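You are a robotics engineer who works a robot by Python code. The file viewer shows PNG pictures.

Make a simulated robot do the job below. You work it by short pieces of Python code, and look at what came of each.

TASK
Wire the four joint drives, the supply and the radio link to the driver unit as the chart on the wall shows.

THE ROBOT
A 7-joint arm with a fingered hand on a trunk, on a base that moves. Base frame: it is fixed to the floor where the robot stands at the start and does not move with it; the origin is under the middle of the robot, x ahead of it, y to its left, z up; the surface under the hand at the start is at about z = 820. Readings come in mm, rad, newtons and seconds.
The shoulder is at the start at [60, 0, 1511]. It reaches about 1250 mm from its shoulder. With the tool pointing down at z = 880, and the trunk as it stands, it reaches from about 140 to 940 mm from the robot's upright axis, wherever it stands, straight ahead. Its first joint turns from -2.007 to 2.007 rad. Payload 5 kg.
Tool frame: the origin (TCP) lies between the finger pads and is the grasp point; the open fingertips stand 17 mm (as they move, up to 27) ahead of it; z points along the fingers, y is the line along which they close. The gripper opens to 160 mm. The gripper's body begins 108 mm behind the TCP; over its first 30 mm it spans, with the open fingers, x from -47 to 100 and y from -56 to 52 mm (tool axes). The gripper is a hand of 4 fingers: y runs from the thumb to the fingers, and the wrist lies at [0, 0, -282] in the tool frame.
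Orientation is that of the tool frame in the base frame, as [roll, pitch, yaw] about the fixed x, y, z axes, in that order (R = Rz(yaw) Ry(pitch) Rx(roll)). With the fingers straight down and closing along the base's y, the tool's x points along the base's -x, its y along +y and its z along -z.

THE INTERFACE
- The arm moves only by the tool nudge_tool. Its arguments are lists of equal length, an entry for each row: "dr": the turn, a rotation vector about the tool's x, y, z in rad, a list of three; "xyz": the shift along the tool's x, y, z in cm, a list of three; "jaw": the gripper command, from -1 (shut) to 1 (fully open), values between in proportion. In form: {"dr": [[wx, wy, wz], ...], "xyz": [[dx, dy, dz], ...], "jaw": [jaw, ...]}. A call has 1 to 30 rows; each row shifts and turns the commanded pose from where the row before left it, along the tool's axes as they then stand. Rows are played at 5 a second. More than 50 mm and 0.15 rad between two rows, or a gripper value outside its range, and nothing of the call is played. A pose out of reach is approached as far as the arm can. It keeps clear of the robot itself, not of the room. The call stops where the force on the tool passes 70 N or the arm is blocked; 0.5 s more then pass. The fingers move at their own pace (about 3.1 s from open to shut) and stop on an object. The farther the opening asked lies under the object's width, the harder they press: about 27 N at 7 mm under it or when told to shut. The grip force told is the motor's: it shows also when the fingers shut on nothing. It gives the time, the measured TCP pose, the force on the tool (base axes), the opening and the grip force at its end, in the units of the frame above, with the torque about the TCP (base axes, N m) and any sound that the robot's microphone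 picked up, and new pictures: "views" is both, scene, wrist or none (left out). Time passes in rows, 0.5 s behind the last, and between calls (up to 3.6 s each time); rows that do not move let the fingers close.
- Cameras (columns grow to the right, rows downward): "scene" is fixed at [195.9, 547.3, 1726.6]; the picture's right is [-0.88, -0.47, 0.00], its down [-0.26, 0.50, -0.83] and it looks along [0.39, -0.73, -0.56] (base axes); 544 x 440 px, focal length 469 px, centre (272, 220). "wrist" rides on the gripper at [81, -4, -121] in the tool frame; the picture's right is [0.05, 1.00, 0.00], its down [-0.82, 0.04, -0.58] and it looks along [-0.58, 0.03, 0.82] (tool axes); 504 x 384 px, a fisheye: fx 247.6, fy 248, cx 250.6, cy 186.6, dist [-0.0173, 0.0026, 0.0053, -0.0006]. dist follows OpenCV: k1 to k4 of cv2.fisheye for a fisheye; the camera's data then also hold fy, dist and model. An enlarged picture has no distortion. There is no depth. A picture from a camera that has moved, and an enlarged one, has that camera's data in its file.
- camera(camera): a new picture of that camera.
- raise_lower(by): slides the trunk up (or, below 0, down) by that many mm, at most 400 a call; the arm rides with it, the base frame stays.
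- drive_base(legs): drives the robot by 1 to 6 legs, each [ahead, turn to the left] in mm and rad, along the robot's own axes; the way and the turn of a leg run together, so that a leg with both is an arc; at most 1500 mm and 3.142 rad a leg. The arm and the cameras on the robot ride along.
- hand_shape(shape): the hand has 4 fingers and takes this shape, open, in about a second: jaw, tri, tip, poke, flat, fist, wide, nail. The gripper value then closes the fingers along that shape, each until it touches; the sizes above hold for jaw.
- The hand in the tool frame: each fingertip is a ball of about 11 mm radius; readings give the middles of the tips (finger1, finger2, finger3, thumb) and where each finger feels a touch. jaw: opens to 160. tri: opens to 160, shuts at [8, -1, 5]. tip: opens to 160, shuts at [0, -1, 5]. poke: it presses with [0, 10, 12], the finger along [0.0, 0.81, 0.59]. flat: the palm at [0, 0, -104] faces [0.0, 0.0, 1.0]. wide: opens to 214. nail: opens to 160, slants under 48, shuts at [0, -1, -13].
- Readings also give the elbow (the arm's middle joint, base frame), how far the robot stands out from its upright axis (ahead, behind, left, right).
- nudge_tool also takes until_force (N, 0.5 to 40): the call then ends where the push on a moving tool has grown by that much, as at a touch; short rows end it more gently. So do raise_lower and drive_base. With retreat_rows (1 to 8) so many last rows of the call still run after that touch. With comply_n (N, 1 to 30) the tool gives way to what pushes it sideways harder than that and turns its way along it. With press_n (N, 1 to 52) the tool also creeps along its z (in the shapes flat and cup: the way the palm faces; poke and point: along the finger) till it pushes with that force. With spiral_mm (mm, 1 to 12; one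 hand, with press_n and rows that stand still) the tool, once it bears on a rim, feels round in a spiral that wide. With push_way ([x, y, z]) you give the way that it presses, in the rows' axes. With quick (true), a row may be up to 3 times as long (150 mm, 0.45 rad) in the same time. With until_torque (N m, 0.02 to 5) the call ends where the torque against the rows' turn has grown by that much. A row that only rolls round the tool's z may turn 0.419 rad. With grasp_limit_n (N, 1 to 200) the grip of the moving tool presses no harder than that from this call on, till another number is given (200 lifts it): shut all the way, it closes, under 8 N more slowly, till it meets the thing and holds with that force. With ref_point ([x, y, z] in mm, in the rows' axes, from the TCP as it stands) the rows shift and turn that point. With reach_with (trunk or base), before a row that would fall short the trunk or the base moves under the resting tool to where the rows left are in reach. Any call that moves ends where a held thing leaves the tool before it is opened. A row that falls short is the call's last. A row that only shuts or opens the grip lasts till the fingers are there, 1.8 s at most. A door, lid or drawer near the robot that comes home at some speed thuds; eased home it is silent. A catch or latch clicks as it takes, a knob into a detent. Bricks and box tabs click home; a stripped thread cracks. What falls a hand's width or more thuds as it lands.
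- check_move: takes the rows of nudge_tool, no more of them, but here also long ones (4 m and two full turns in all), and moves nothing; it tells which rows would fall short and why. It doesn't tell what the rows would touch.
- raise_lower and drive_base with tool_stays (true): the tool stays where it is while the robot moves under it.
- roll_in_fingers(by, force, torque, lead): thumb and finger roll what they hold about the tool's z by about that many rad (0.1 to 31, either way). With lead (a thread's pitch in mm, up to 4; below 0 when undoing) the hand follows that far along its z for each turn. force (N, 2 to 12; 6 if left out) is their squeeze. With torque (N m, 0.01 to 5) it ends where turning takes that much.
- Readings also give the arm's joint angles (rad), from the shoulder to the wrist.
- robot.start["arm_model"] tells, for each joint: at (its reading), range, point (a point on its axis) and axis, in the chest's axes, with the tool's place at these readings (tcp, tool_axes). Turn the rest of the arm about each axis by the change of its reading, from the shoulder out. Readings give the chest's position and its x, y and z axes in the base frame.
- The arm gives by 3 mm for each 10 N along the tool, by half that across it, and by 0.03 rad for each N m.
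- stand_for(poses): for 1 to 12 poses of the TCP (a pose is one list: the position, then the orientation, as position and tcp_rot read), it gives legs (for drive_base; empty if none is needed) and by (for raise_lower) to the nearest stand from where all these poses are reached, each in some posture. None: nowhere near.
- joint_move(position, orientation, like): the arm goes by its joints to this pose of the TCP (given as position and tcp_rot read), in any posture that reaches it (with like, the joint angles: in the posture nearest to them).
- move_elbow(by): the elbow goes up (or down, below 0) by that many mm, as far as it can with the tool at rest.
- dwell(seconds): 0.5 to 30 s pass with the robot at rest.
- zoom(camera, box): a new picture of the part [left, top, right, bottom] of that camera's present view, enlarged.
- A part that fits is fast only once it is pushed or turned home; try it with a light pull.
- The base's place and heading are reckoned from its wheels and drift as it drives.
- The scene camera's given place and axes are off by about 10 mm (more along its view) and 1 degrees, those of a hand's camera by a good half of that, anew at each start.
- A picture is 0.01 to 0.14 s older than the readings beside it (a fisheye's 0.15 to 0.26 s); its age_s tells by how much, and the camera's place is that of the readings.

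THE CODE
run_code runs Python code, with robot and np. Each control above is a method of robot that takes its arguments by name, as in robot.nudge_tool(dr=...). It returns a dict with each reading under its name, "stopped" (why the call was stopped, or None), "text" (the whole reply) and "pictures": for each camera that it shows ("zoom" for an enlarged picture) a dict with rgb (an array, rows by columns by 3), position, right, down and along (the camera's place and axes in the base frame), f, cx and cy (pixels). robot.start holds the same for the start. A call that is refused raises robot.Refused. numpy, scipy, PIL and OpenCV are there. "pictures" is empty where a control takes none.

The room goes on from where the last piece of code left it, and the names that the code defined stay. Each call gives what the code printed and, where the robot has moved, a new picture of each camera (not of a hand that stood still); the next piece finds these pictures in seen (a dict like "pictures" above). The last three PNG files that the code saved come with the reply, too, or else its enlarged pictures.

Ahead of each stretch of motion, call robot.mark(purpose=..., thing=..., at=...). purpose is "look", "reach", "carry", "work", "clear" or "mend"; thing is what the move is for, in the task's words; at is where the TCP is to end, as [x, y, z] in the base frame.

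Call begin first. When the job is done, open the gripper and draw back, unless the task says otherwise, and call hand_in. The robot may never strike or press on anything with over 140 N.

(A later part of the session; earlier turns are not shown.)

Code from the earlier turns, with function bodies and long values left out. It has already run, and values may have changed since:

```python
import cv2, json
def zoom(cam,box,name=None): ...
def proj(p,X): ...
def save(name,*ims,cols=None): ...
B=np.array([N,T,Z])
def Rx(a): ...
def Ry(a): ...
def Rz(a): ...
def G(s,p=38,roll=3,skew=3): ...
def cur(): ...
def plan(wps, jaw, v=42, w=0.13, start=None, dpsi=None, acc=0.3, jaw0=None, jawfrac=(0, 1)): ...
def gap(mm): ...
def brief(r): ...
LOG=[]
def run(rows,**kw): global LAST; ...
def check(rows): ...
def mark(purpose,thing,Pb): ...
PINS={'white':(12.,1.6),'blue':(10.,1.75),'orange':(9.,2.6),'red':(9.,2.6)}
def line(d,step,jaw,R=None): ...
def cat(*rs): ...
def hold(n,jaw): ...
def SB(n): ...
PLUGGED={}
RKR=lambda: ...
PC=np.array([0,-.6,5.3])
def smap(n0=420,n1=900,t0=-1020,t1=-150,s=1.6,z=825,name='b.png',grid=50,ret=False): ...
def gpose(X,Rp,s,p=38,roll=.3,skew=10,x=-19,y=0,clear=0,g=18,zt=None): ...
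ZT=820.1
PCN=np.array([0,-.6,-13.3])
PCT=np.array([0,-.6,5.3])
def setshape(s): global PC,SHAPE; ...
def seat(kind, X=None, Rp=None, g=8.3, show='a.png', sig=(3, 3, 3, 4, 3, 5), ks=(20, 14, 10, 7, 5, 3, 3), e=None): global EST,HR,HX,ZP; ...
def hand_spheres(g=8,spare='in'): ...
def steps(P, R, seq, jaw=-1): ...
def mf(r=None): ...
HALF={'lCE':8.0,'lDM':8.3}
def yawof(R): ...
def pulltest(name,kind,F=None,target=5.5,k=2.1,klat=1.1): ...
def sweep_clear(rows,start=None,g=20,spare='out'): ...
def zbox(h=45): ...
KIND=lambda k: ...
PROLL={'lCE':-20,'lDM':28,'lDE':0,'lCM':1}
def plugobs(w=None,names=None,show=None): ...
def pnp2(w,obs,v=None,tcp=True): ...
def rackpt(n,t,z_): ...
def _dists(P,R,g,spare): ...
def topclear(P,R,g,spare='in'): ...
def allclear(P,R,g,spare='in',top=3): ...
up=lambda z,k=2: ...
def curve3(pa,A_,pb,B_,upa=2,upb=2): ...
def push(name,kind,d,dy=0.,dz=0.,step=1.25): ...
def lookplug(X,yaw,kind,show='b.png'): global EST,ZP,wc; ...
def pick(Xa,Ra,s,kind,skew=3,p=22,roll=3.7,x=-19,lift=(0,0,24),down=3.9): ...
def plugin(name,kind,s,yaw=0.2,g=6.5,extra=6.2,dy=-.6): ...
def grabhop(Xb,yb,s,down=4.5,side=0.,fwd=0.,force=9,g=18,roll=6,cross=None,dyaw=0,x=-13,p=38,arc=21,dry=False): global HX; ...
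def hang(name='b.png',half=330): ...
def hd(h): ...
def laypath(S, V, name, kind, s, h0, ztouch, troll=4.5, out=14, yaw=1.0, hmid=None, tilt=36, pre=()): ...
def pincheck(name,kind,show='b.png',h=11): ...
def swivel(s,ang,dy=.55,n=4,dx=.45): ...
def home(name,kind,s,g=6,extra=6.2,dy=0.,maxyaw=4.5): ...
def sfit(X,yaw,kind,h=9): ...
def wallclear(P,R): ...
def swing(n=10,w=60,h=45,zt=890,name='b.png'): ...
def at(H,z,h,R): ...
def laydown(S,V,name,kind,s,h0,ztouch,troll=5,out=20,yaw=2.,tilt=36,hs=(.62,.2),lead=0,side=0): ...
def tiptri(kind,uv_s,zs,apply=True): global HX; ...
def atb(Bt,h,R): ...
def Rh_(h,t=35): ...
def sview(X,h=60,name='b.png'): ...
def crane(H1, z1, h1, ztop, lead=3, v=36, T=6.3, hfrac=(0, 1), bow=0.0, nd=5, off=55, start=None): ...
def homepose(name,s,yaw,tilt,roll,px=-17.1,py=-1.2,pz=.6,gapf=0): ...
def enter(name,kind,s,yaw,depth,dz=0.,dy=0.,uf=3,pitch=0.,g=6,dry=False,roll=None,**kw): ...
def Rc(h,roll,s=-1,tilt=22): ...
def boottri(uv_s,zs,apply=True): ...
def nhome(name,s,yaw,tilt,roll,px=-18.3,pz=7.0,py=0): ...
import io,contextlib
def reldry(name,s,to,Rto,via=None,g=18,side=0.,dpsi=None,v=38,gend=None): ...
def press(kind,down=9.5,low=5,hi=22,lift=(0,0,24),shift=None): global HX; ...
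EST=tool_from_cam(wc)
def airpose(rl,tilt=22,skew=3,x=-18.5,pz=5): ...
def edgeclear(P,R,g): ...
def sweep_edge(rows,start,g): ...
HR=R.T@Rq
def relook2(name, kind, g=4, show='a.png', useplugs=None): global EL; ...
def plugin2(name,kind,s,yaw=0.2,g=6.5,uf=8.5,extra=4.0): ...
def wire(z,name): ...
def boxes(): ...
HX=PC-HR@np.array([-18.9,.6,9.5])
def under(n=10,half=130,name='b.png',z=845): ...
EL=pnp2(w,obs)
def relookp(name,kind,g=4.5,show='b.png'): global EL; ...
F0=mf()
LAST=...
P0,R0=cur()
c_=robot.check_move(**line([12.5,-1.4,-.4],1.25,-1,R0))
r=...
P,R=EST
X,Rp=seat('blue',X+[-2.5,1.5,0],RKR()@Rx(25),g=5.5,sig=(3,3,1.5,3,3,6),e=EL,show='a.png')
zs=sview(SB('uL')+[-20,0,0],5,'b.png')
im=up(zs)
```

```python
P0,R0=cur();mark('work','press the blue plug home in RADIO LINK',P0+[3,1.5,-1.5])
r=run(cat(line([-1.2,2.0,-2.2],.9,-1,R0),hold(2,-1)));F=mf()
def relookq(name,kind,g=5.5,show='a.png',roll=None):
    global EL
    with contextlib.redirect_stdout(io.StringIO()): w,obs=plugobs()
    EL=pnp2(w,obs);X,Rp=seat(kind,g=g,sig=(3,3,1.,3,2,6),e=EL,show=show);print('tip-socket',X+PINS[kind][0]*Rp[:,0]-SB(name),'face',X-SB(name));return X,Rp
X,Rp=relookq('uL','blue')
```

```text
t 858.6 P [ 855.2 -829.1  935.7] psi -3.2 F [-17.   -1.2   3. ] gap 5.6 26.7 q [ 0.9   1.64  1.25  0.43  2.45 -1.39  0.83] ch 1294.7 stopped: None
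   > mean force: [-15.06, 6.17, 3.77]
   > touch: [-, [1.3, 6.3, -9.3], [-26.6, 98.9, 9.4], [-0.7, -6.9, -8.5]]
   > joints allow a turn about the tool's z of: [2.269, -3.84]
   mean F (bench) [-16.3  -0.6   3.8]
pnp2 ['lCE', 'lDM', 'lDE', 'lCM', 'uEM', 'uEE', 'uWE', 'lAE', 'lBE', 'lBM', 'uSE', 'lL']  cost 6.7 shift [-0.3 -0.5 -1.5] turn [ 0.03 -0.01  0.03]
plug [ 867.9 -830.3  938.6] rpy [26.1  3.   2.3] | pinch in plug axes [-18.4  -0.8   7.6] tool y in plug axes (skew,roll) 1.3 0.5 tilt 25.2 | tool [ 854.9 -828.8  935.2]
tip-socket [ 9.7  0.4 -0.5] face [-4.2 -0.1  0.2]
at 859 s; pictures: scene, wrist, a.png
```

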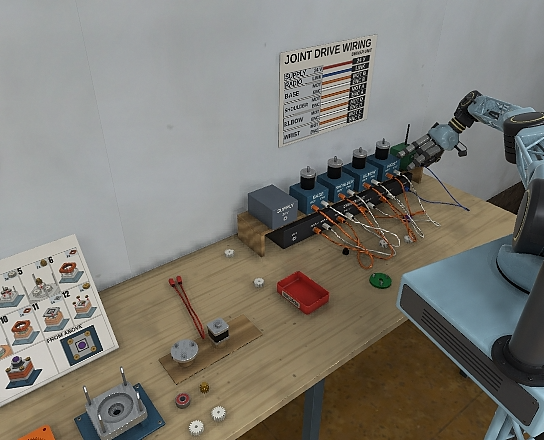

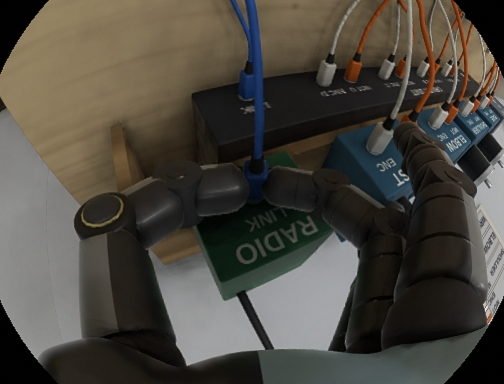

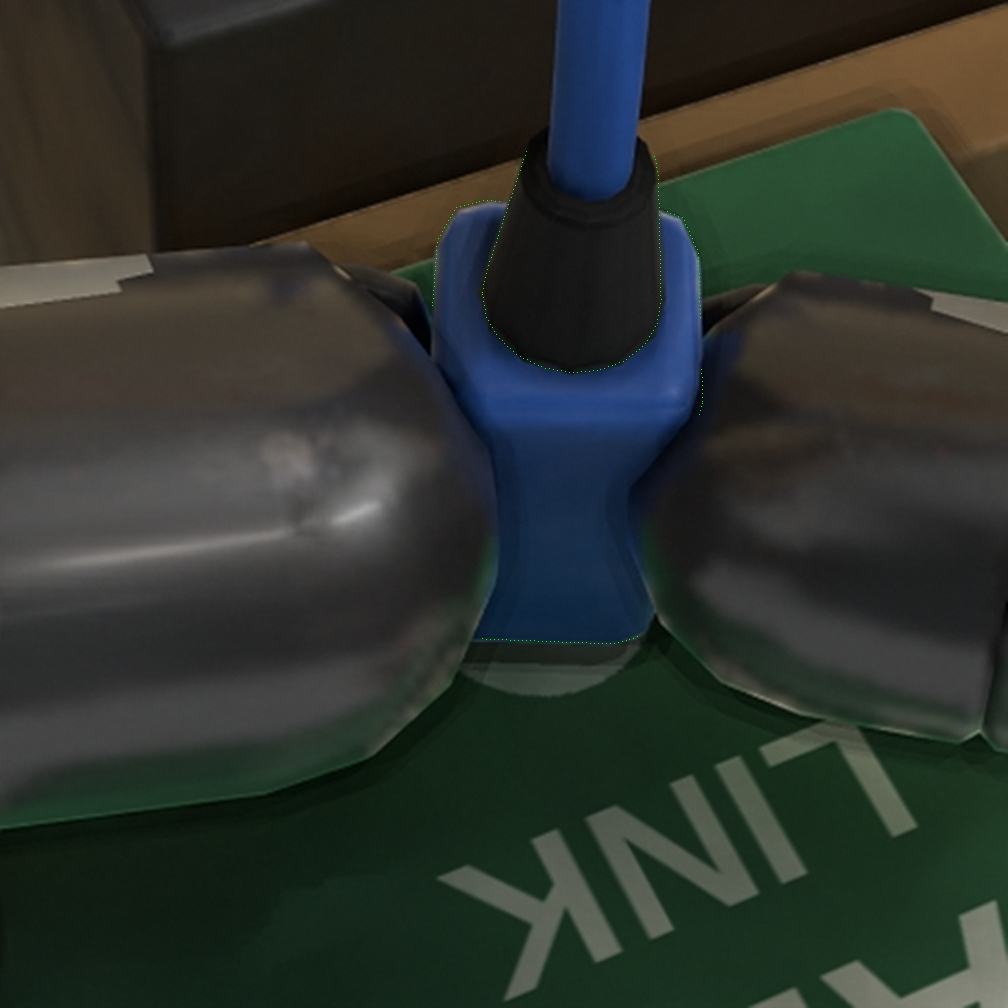

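```python
for L_ in LOG[-9:]:
    P_=B@np.array(L_['position']);F_=B@np.array(L_['force']);T_=B@np.array(L_['ft_torque'])*1000
    print(L_['t'],np.round(F_,1),np.round(T_),'moment at mouth',np.round(T_-np.cross(SB('uL')-P_,F_)),L_.get('touch',[0,0,0])[2] if L_.get('touch') else None)
print()
for L_ in LOG:
    if 'snap' in L_['text']:
        P_=B@np.array(L_['position']);F_=B@np.array(L_['force']);T_=B@np.array(L_['ft_torque'])*1000;print(L_['t'],np.round(P_),np.round(F_,1),np.round(T_),L_['shape'])
```

```text
833.3 [ 0.3 -0.3  0.3] [-15. -40. -10.] moment at mouth [23. 25.  7.] None
834.6 [-0.3  0.3 -0.4] [ 40. -15.  30.] moment at mouth [   1. -104.  -17.] None
838.1 [ 0.8 -0.1 -0.1] [ 22.  -1. -10.] moment at mouth [  -4. -106. -138.] None
843.2 [0.4 0.7 0.6] [36. -6. 20.] moment at mouth [ 41.  19. -14.] None
846.6 [ 1.3 -0.3 -1.3] [ 65. -47.  30.] moment at mouth [ 59. -81.  31.] [-27.0, 99.2, 9.9]
849.3 [-10.   -3.1  -1.6] [  84.  -39. -120.] moment at mouth [ 71. -44. -30.] [-26.9, 99.3, 9.5]
850.6 [ 2.9 -4.3 -1.9] [  60.   38. -130.] moment at mouth [ 41.  -9. -53.] [-26.7, 98.6, 10.2]
857.3 [-24.    6.4   0.1] [   0. -219.  -40.] moment at mouth [  15. -162. -137.] None
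858.6 [-17.   -1.2   3. ] [   0. -219. -120.] moment at mouth [   0. -124.  -82.] [-26.6, 98.9, 9.4]

60.8 [ 835. -590.  853.] [-12.6   1.    0. ] [-14. 103.  10.] tip
183.6 [ 844. -653.  830.] [-19.1  -2.2  -0.3] [  59. -204. -250.] nail
211.2 [ 849. -699.  848.] [-9.5  1.2 -0.1] [51. 34. 10.] tip
265.8 [ 852. -548.  851.] [-21.9   3.2  -0.3] [-11.  50. -50.] tip
294.7 [ 858. -557.  936.] [-16.5   2.2   0.7] [ 24. -77. 130.] nail
330.4 [ 860. -593.  935.] [-11.3   2.1   1.5] [-47. -65. -10.] nail
364.9 [ 858. -669.  936.] [-19.7   1.5   1.1] [  22. -122. -110.] nail
386.7 [ 858. -714.  936.] [-12.9   3.9   1.8] [ -18. -107.  -50.] nail
457.7 [ 851. -368.  852.] [-14.2   3.    0.3] [41. 30. 70.] tip
516.8 [ 853. -482.  851.] [-15.9  -3.1   0.2] [ -16.   36. -100.] tip
573.5 [ 854. -439.  850.] [-14.1  -4.8   0.6] [ -8.  18. -50.] tip
596.9 [ 859. -480.  935.] [-14.6  -0.4   2. ] [ 11. -72.  60.] nail
696.5 [ 854. -329.  850.] [-16.3  -2.6  -3.5] [-34.  51.  10.] tip
725.3 [ 861. -439.  932.] [-17.6   0.3   4.4] [  34. -149.  140.] nail
747.6 [ 860. -358.  936.] [-11.   -0.9   0.3] [ -7. -58. 100.] nail
769.5 [ 858. -316.  935.] [-17.1  -1.6   1.3] [  24. -176.  100.] nail
824.3 [ 852. -789.  851.] [-11.8   1.9   0.3] [-12.  27.  20.] tip
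at 859 s; pictures: none, as the robot has not moved
```

```python
P0,R0=cur();T=Rz(-2.6/4)@Ry(-3.6/4);v=P0+R0@PC-SB('uL');d=T@v-v;print(d*4)
rows,_,_=steps(P0,R0,[(d*[1,.6,.6]+[-.25,0,0],T)]*4);print(robot.check_move(**rows)['text'][:60])
r=run(cat(rows,hold(2,-1)));F=mf()
def moment(name):
    P_=B@np.array(LAST['position']);F_=B@np.array(LAST['force']);T_=B@np.array(LAST['ft_torque'])*1000;print('   moment at mouth',np.round(T_-np.cross(SB(name)-P_,F_)))
moment('uL');X,Rp=relookq('uL','blue')
```

```text
[-0.7  1.  -1.4]
every row is in reach
fingertips at the last pose, as now be
t 859.9 P [ 857.4 -826.1  934.7] psi -5.1 F [-5.7 -4.1  2.1] gap 5.3 27.1 q [ 1.    1.63  1.26  0.61  2.46 -1.26  0.89] ch 1294.8 stopped: None
   > mean force: [-6.19, -1.28, 2.0]
   > touch: [-, [0.8, 6.6, -10.5], [-26.4, 99.6, 8.5], [-0.8, -6.7, -8.7]]
   > joints allow a turn about the tool's z of: [2.094, -3.84]
   > heard: snap
   mean F (bench) [-5.1 -3.7  2. ]
   moment at mouth [32. 14. 13.]
pnp2 ['lCE', 'lDM', 'lDE', 'lCM', 'uEM', 'uEE', 'uWE', 'lBE', 'lBM', 'lL']  cost 5.8 shift [-1.1  0.2 -0.1] turn [ 0.15 -0.    0.  ]
plug [ 870.3 -829.2  938. ] rpy [25.5 -1.4 -0.8] | pinch in plug axes [-18.7  -0.7   7.4] tool y in plug axes (skew,roll) 1.3 1.2 tilt 24.1 | tool [ 857.1 -826.7  933.5]
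tip-socket [12.2  0.8 -0. ] face [-1.7  1.  -0.4]
at 860 s; pictures: scene, wrist, a.png
```

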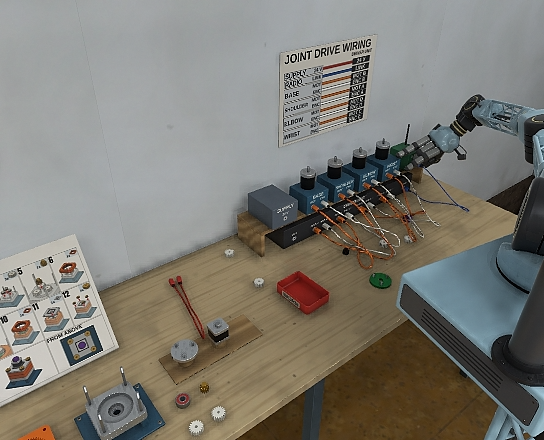

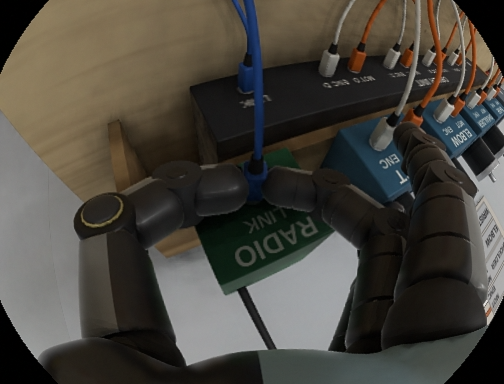

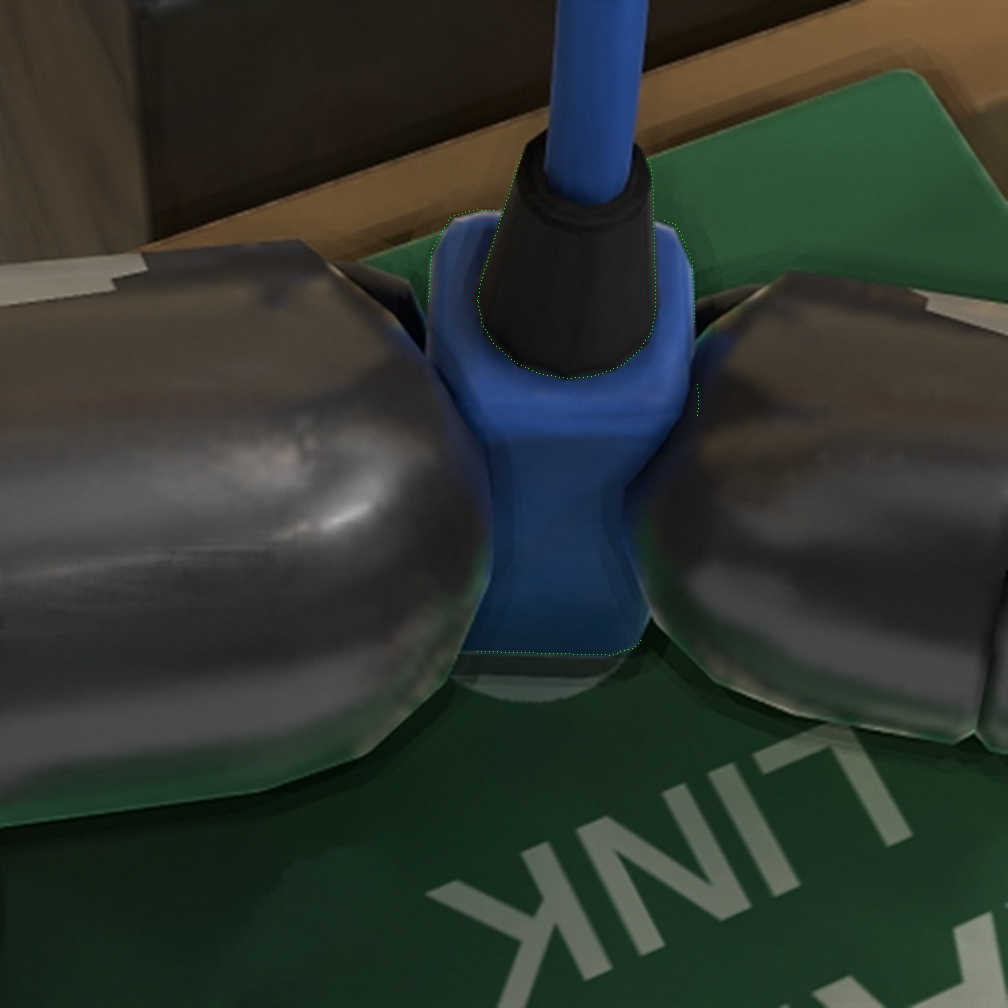

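```python
r,F=push('uL','blue',3.4,dy=-.5,dz=-.3);moment('uL')
X,Rp=relookq('uL','blue',show='b.png')
zs=sview(SB('uL')+[-20,0,0],5,'c.png');im=up(zs)
for Q,col in((X-35.6*Rp[:,0],(0,255,0)),(SB('uL')-[35.6,0,0],(255,0,0)),(SB('uL')-[38.6,0,0],(255,255,0))):
    q=proj(zs,B.T@Q)*2+[4,-1];cv2.drawMarker(im,(int(q[0]),int(q[1])),col,0,11)
save('c.png',im)
```

```text
t 861.0 P [ 859.4 -826.5  935.4] psi -5.1 F [-10.9  -1.3   2.1] gap 5.3 27.6 q [ 0.99  1.63  1.26  0.59  2.46 -1.27  0.88] ch 1294.8 stopped: None
   > mean force: [-9.92, 2.73, 2.47]
   > touch: [-, [0.9, 6.1, -10.5], [-26.5, 98.7, 9.6], [-0.1, -7.3, -9.9]]
   > joints allow a turn about the tool's z of: [2.094, -3.84]
   mean F (bench) [-10.2  -1.6   2.5]
   moment at mouth [55. -6. -4.]
pnp2 ['lCE', 'lDM', 'lDE', 'lCM', 'uEM', 'uEE', 'uWE', 'lBE', 'lBM', 'lL']  cost 3.7 shift [-0.1  0.9 -0.9] turn [ 0.07 -0.12  0.03]
plug [ 871.1 -830.2  938.2] rpy [26.2 -0.9 -0.9] | pinch in plug axes [-18.5  -0.5   7.2] tool y in plug axes (skew,roll) 1.5 0.6 tilt 24.5 | tool [ 858.2 -827.5  933.8]
tip-socket [13.  -0.3  0.1] face [-0.9 -0.  -0.1]
at 861 s; pictures: scene, wrist, b.png, c.png
```

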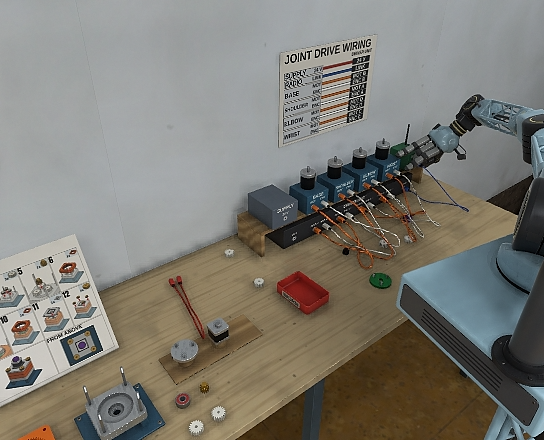

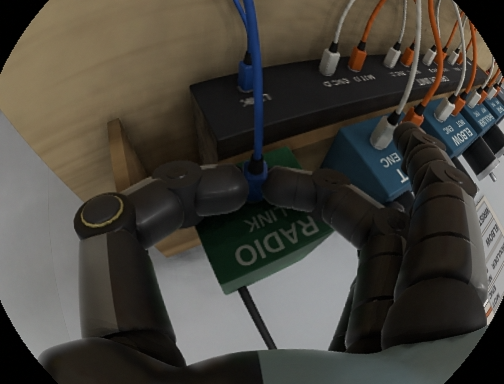

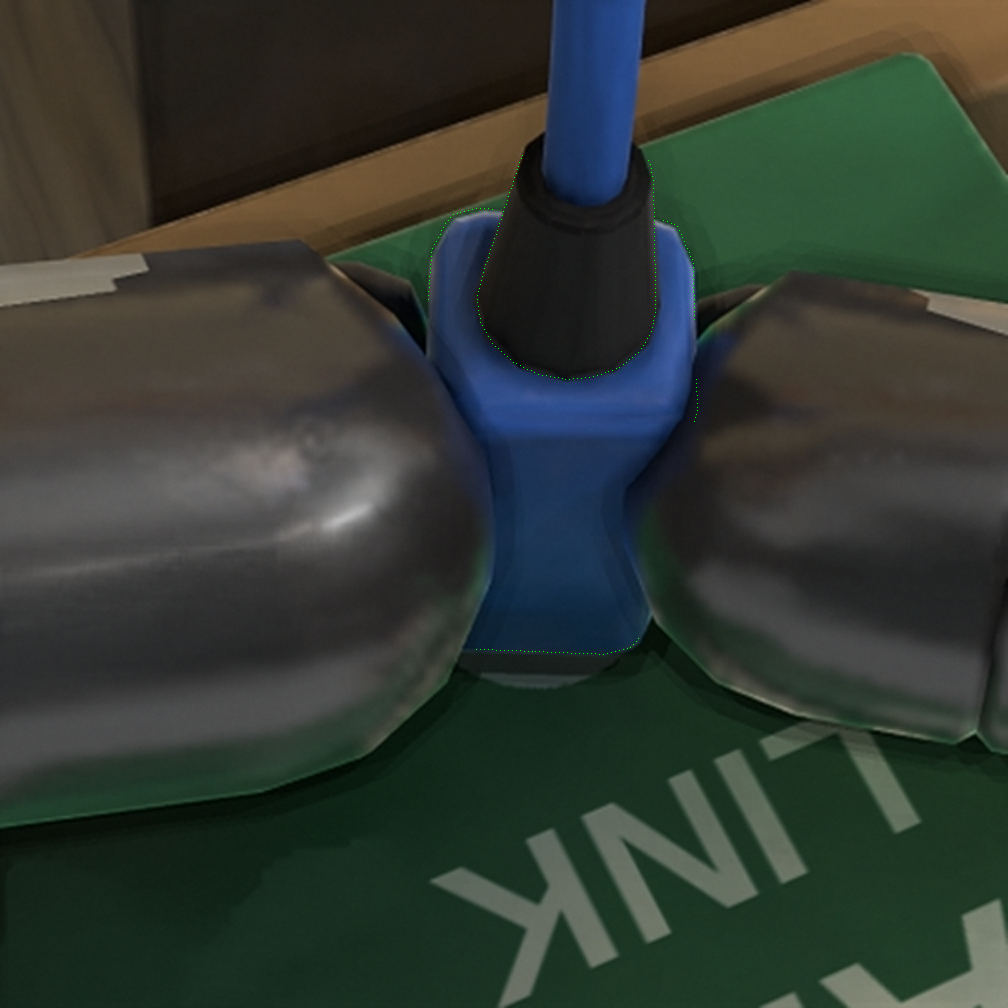

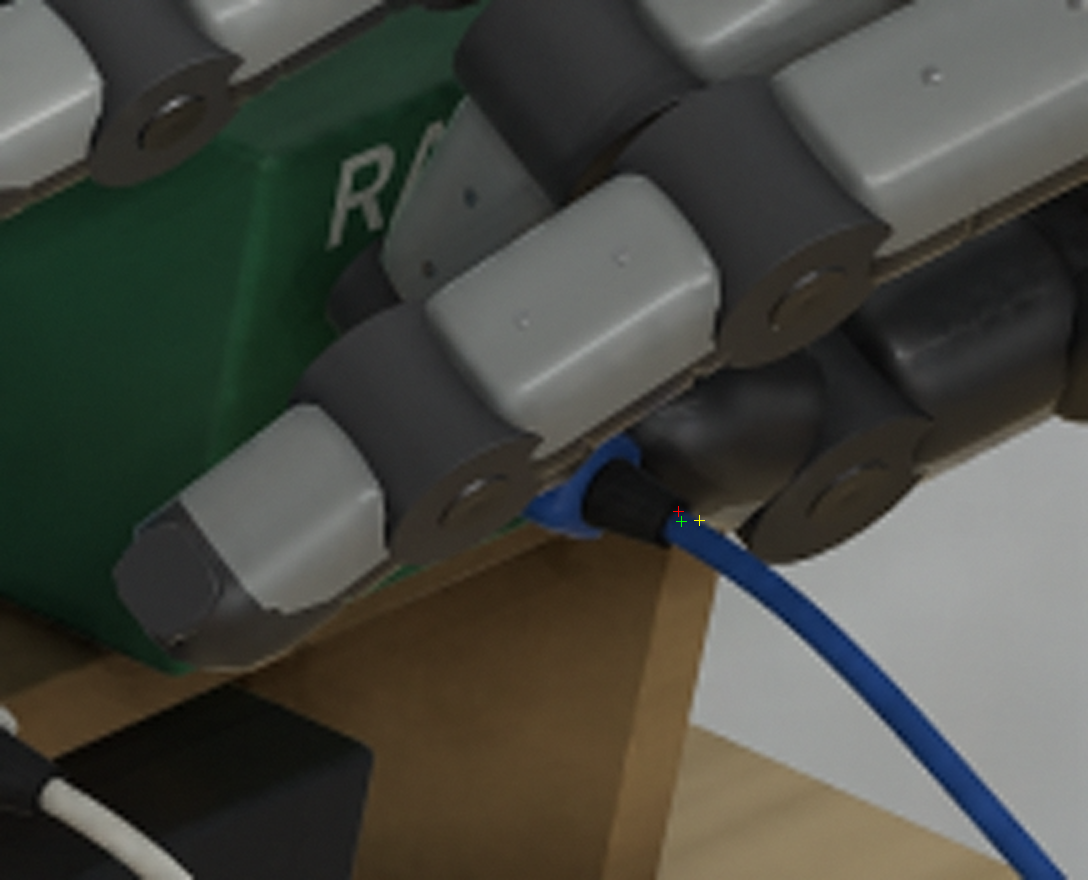

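```python
F=pulltest('uL','blue',F=(F-F0*[0,1,1])*[1,0,.5],target=4.8,k=2.6)
```

```text
t 861.9 P [ 858.9 -826.2  935.6] psi -5.1 F [ 2.2 -4.1  2.6] gap 5.4 27.2 q [ 1.    1.63  1.26  0.61  2.46 -1.26  0.89] ch 1294.8 stopped: None
   > mean force: [-1.05, -5.0, 2.76]
   > touch: [-, [0.5, 6.7, -10.5], [-25.8, 99.2, 10.1], [-2.0, -7.1, -8.5]]
   > joints allow a turn about the tool's z of: [2.094, -3.84]
   mean F (bench) [ 1.1 -5.   2.8]
at 862 s; pictures: scene, wrist, a.png
```

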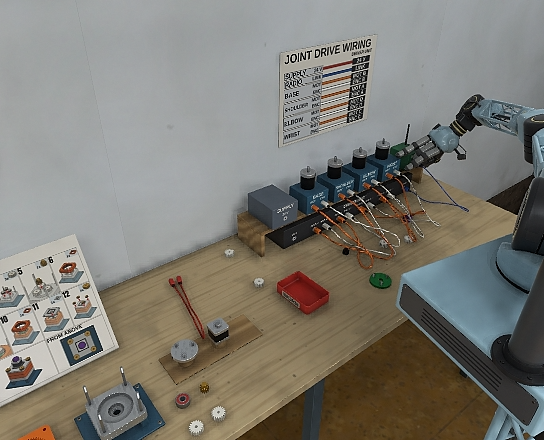

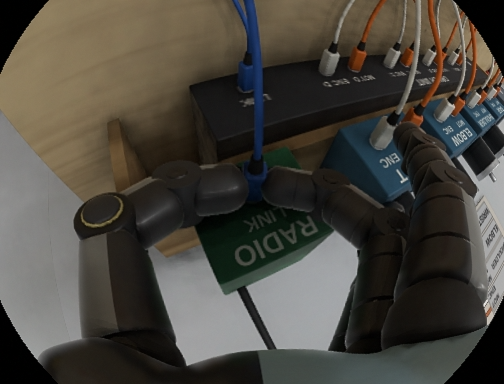

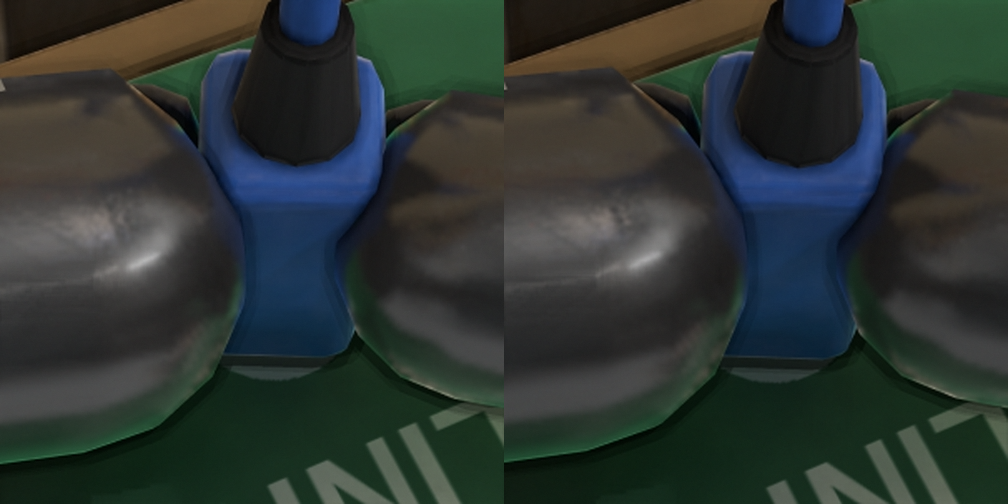

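```python
P0,R0=cur();z1=zoom('wrist',zbox(32))['rgb']
r=run(cat(line([-2.4,-1.8,.8],3.5,-1,R0),hold(2,-1)));F=mf();save('a.png',z1,zoom('wrist',zbox(32))['rgb'])
```

```text
t 862.6 P [ 858.2 -827.2  934. ] psi -4.9 F [ 6.2 -2.9  2.1] gap 5.3 26.9 q [ 1.    1.63  1.26  0.61  2.46 -1.26  0.88] ch 1293.9 stopped: None
   > mean force: [3.79, -5.12, 2.49]
   > touch: [-, [1.0, 6.3, -9.1], [-25.6, 99.2, 9.7], [-0.7, -7.1, -10.2]]
   > joints allow a turn about the tool's z of: [2.094, -3.84]
   mean F (bench) [ 5.6 -3.1  2.5]
at 863 s; pictures: scene, wrist, a.png
```

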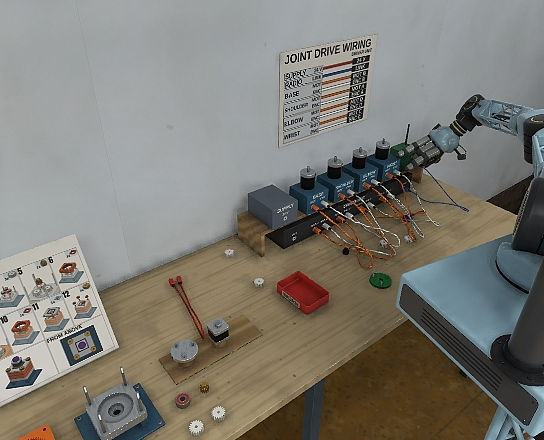

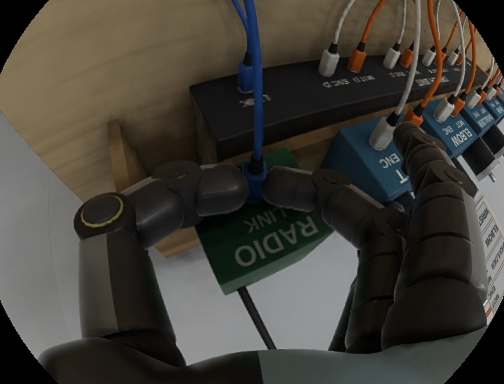

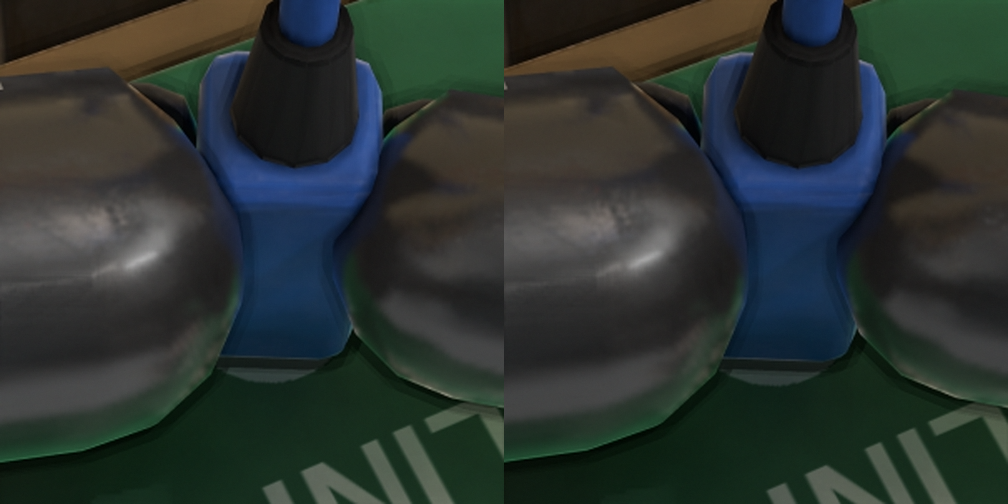

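```python
PLUGGED['uL']='blue';HALF['uL']=8.5;PROLL['uL']=26
smap(560,1040,-300,420,s=1.8,name='a.png')
zs=sview([950,152,826],9,'b.png');zs2=sview([760,180,840],30,'c.png')
```

```text
at 863 s; pictures: a.png, b.png, c.png
```

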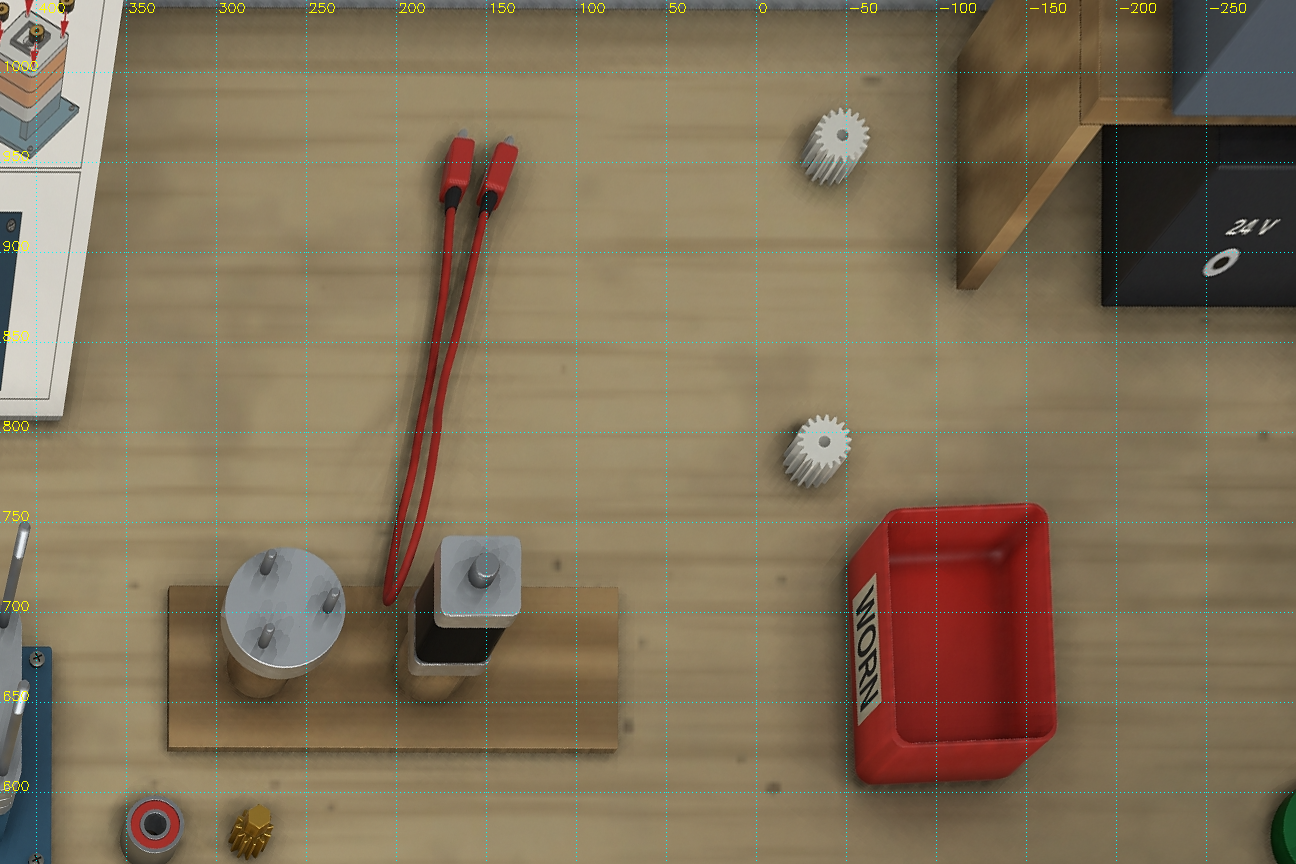

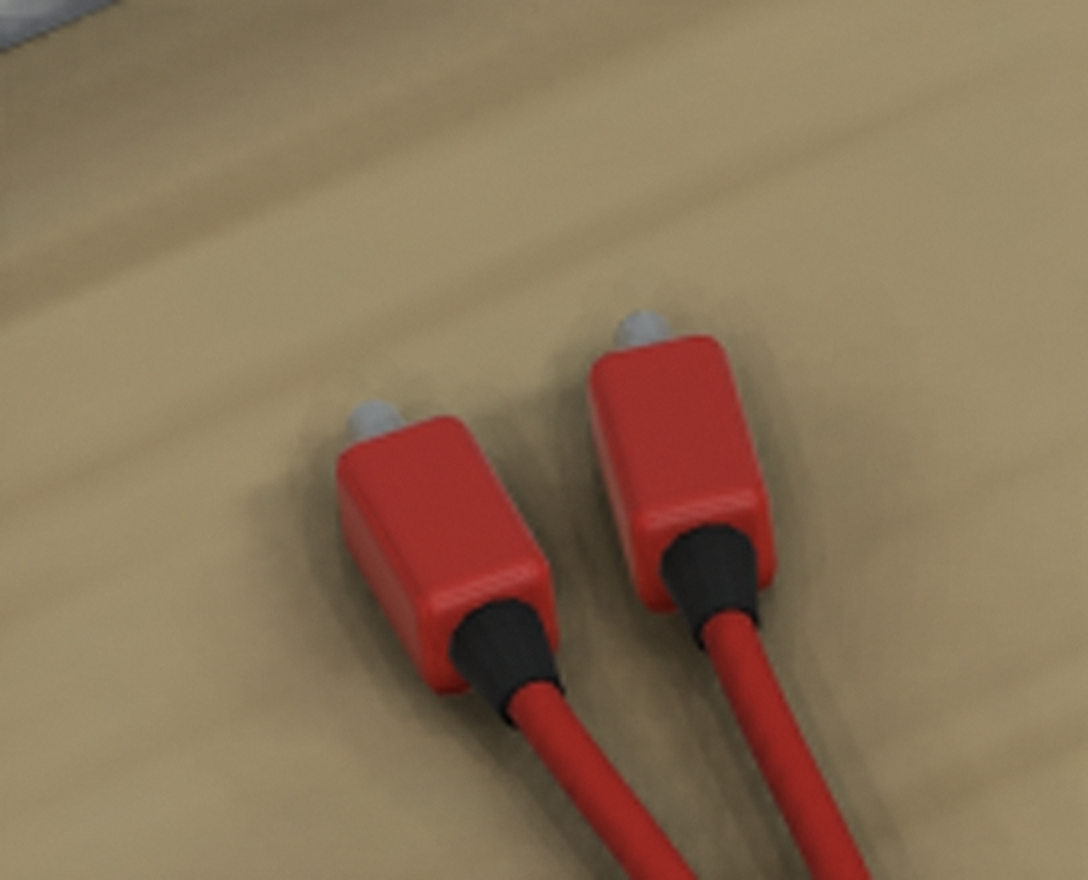

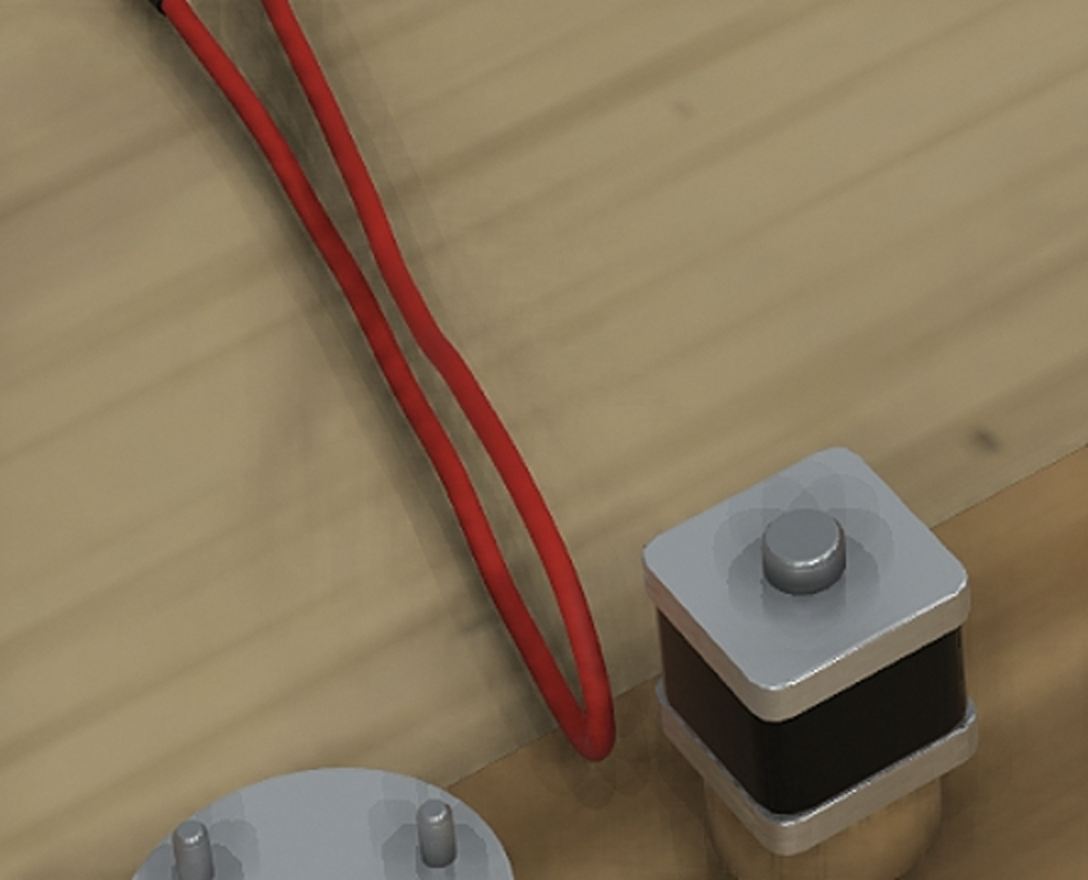

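```python
X1,Rp1,o1=sfit(np.array([960,138,826.6]),-17,'red');X2,Rp2,o2=sfit(np.array([963,163,826.6]),-8,'red');save('a.png',o1,o2)
print(PCT,PCN)
setshape('tip')
def plugdist(W,X,Rp):
    q=np.abs((W-X)@Rp-[-12.8,0,0])-(np.array([12.8,6.5,6.5])-2.1);return np.linalg.norm(np.maximum(q,0),axis=1)+np.minimum(q.max(1),0)-2.1
def twinclear(P,R,g,plugs):
    C,rr,nm=hand_spheres(g,'out');W=C@R.T+P;o={}
    for k,(X,Rp) in plugs.items():
        d=plugdist(W,X,Rp)-rr
        for i in np.argsort(d)[:8]: o[nm[i]+'/'+k]=min(o.get(nm[i]+'/'+k,99),d[i])
    return ', '.join('%s %.1f'%a for a in sorted(o.items(),key=lambda a:a[1])[:5])
for g_,y_ in((5,-1.8),(7,-2.8)):
  for cl in(10,8,7,6):
    P,R=gpose(X1,Rp1,1,p=36,roll=.5,skew=5,x=-19.5,y=y_,clear=cl,g=g_,zt=ZT);print(g_,cl,twinclear(P,R,g_,dict(R1=(X1,Rp1),R2=(X2,Rp2))))
P,R=gpose(X1,Rp1,1,p=36,roll=.5,skew=5,x=-19.5,clear=0,g=18,zt=ZT);C,rr,nm=hand_spheres(18,'out');print(P,'max n',((C@R.T+P)[:,0]+rr).max(),allclear(P,R,18,'out'))
for d_ in(10,15,20,25): print(d_,twinclear(P,R,18,dict(R2=(X2+d_*Rp1[:,1],Rp2))))
setshape('nail')
```

```text
plug [952.2 140.9 826.6] rpy [ -0.    0.  -18.7] rms 0.22 sd [0.24 0.11 0.2  0.75 0.31 0.23]
plug [955.7 165.4 826.6] rpy [-0.1 -0.1 -8.9] rms 0.19 sd [0.24 0.1  0.2  0.87 0.31 0.22]
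[ 0.  -0.6  5.3] [  0.   -0.6 -13.3]
5 10 f2nail/R1 2.8, f2nail/R2 4.3, f2/R2 4.5, f2/R1 4.9, th/R1 5.4
5 8 f2nail/R1 2.4, f2/R2 2.6, f2/R1 3.1, th/R1 3.8, f2nail/R2 4.0
5 7 f2/R2 1.7, f2/R1 2.3, f2nail/R1 2.4, th/R1 3.0, f2nail/R2 4.0
5 6 f2/R2 0.8, f2/R1 1.4, th/R1 2.3, f2nail/R1 2.4, f2nail/R2 4.0
7 10 f2nail/R1 2.8, f2nail/R2 4.3, f2/R2 4.5, f2/R1 4.9, th/R1 6.6
7 8 f2nail/R1 2.4, f2/R2 2.6, f2/R1 3.1, f2nail/R2 4.0, th/R1 5.1
7 7 f2/R2 1.7, f2/R1 2.3, f2nail/R1 2.4, f2nail/R2 4.0, th/R1 4.4
7 6 f2/R2 0.8, f2/R1 1.4, f2nail/R1 2.4, th/R1 3.7, f2nail/R2 3.9
[930.9 148.5 841. ] max n 986.0054282895351 thnail/table 0.7, f2nail/table 2.1, th/table 4.5
10 f2/R2 -2.8, f2nail/R2 5.6
15 f2/R2 0.2, f2nail/R2 10.5
20 f2/R2 3.6, f2nail/R2 15.4
25 f2/R2 6.8, f2nail/R2 20.3
at 863 s; pictures: a.png
```

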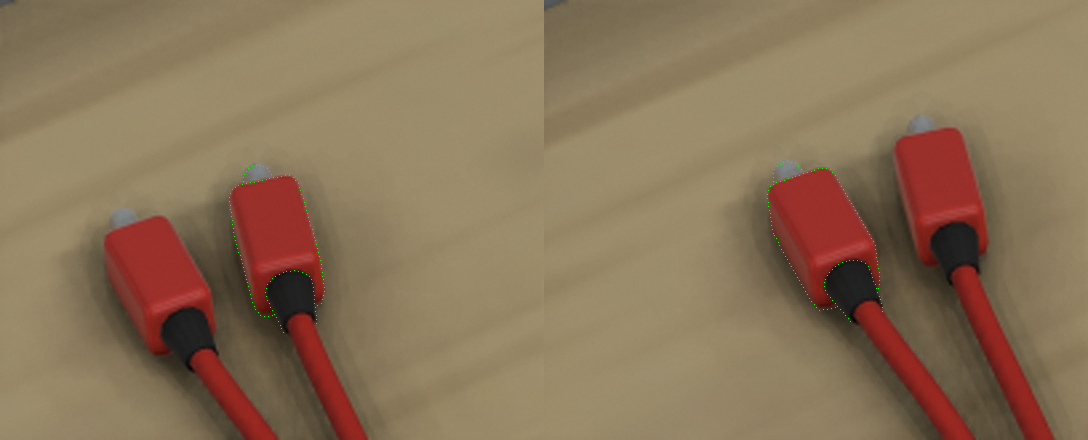

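```python
P0,R0=cur();g=18
up_=-R0[:,2]*[0,1,1];up_/=np.linalg.norm(up_);P1=P0+2*up_
to=np.array([715,-520,1110.]);Rto=Rz(-8)@G(1,28,4,0)
rows=cat(line([4.6,0,0],5,-1,R0),hold(1,-1),line([-1.6,0,0],9,gap(g),R0),line(2*up_,3,gap(g),R0),
   plan([(P1+22*up_+[-7,0,0],R0),(P1+[-60,-8,80],None),(np.array([730,-720,1095.]),Rz(-6)@G(1,26,12,0)),(to,Rto)],gap(19),start=(P1,R0),v=42,dpsi='short'))
m=sweep_clear(rows,None,g,'out');c_=check(rows)
if 'every row' in c_['text'] and m[4:].min()>3:
    mark('clear','plug in RADIO LINK',to);r=run(rows)
    zs=sview(SB('uL')+[-20,20,-40],22,'a.png')
```

```text
path clearance [-1, -1, -1, 0, 4, 18, 44, 82, 113, 135, 157, 160, 163, 173, 168, 168, 171, 173] things min 169 at row 2
18 rows: every row is in reach
fingertips at the last pose, as now bent (base frame): [[467.0, -672.0, 1098.0], [439.0, -754.0, 1120.0], [514.0, -695.0, 1128.0], [422.0, -777.0, 1121.0]]
t 866.7 P [ 713.5 -518.6 1109.6] psi -8.9 F [-0.1  0.3 -0.8] gap 19.5 0.0 q [ 1.21  0.64  0.94  2.17  2.13 -0.24  2.  ] ch 1292.9 stopped: None
   > joints allow a turn about the tool's z of: [1.571, -5.236]
at 867 s; pictures: scene, wrist, a.png
```

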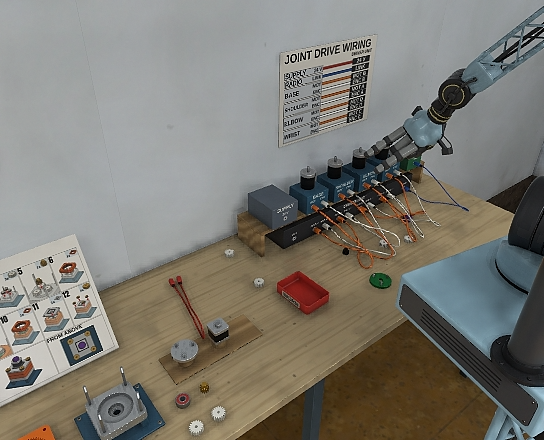

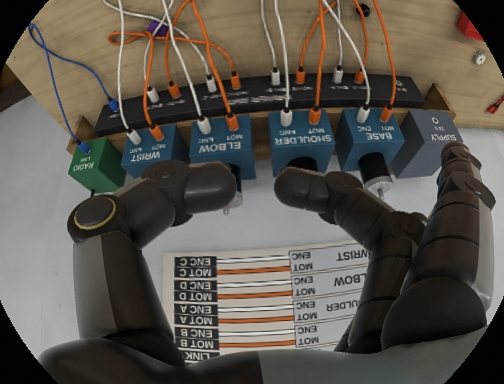

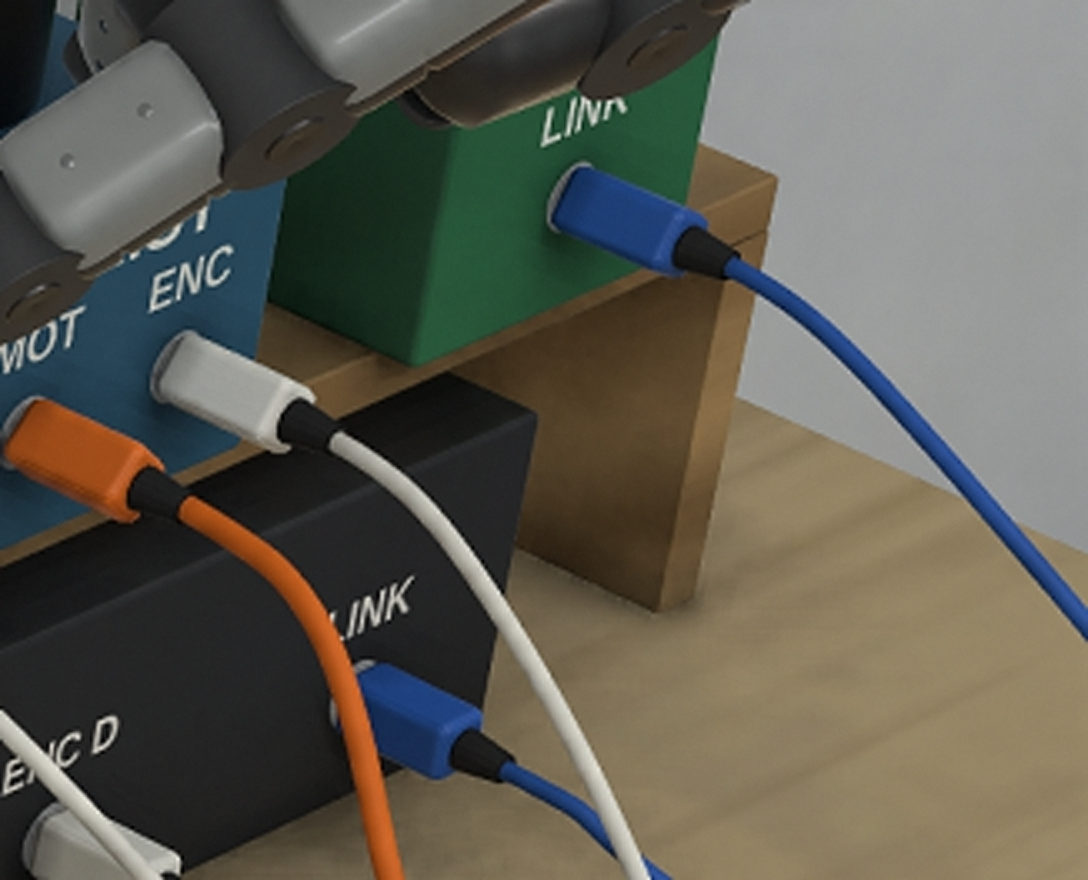

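```python
THING='red plug for the 24 V socket of the driver unit'
setshape('tip')
P,R=gpose(X1,Rp1,1,p=36,roll=.5,skew=5,x=-19.5,y=-2.8,clear=46,g=7,zt=ZT)
rows=plan([(np.array([790,-230,1105.]),None),(np.array([875,40,1030.]),R),(P+[-6,-6,40],R),(P,R)],gap(7),v=44,acc=.25,dpsi='short')
m=sweep_clear(rows,None,120,'out');c_=check(rows)
if 'every row' in c_['text'] and m[:-4].min()>20:
    mark('reach',THING,P-[0,0,44]);LAST=robot.hand_shape(shape='tip');r=run(rows)
    Xa,Ra=lookplug(X1,yawof(Rp1),'red',show='a.png')
    Xb,Rb=lookplug(X2,yawof(Rp2),'red',show='b.png')
```

```text
path clearance [168, 165, 156, 143, 134, 137, 132, 121, 116, 118, 104, 88, 80, 91, 106, 92, 77, 64, 56, 53, 46] things min 78 at row 20
21 rows: every row is in reach
fingertips at the last pose, as now bent (base frame): [[958.0, -132.0, 880.0], [914.0, -231.0, 895.0], [995.0, -167.0, 913.0], [886.0, -264.0, 896.0]]
t 874.2 P [929.7 146.2 884. ] psi -14.0 F [-0.6 -0.3 -0.7] gap 5.7 0.1 q [-1.13  1.17 -0.54  1.55  2.84 -0.13  2.91] ch 1292.8 stopped: None
   > joints allow a turn about the tool's z of: [0.0, -6.283]
plug [955.  140.6 826.1] rpy [ -0.7  -0.8 -19.2] z by length 831.4 tool z cam/read 884.7 884.0
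plug [959.3 165.6 825.6] rpy [ 1.2 -1.  -8.8] z by length 830.8 tool z cam/read 884.7 884.0
at 874 s; pictures: scene, wrist, a.png, b.png
```

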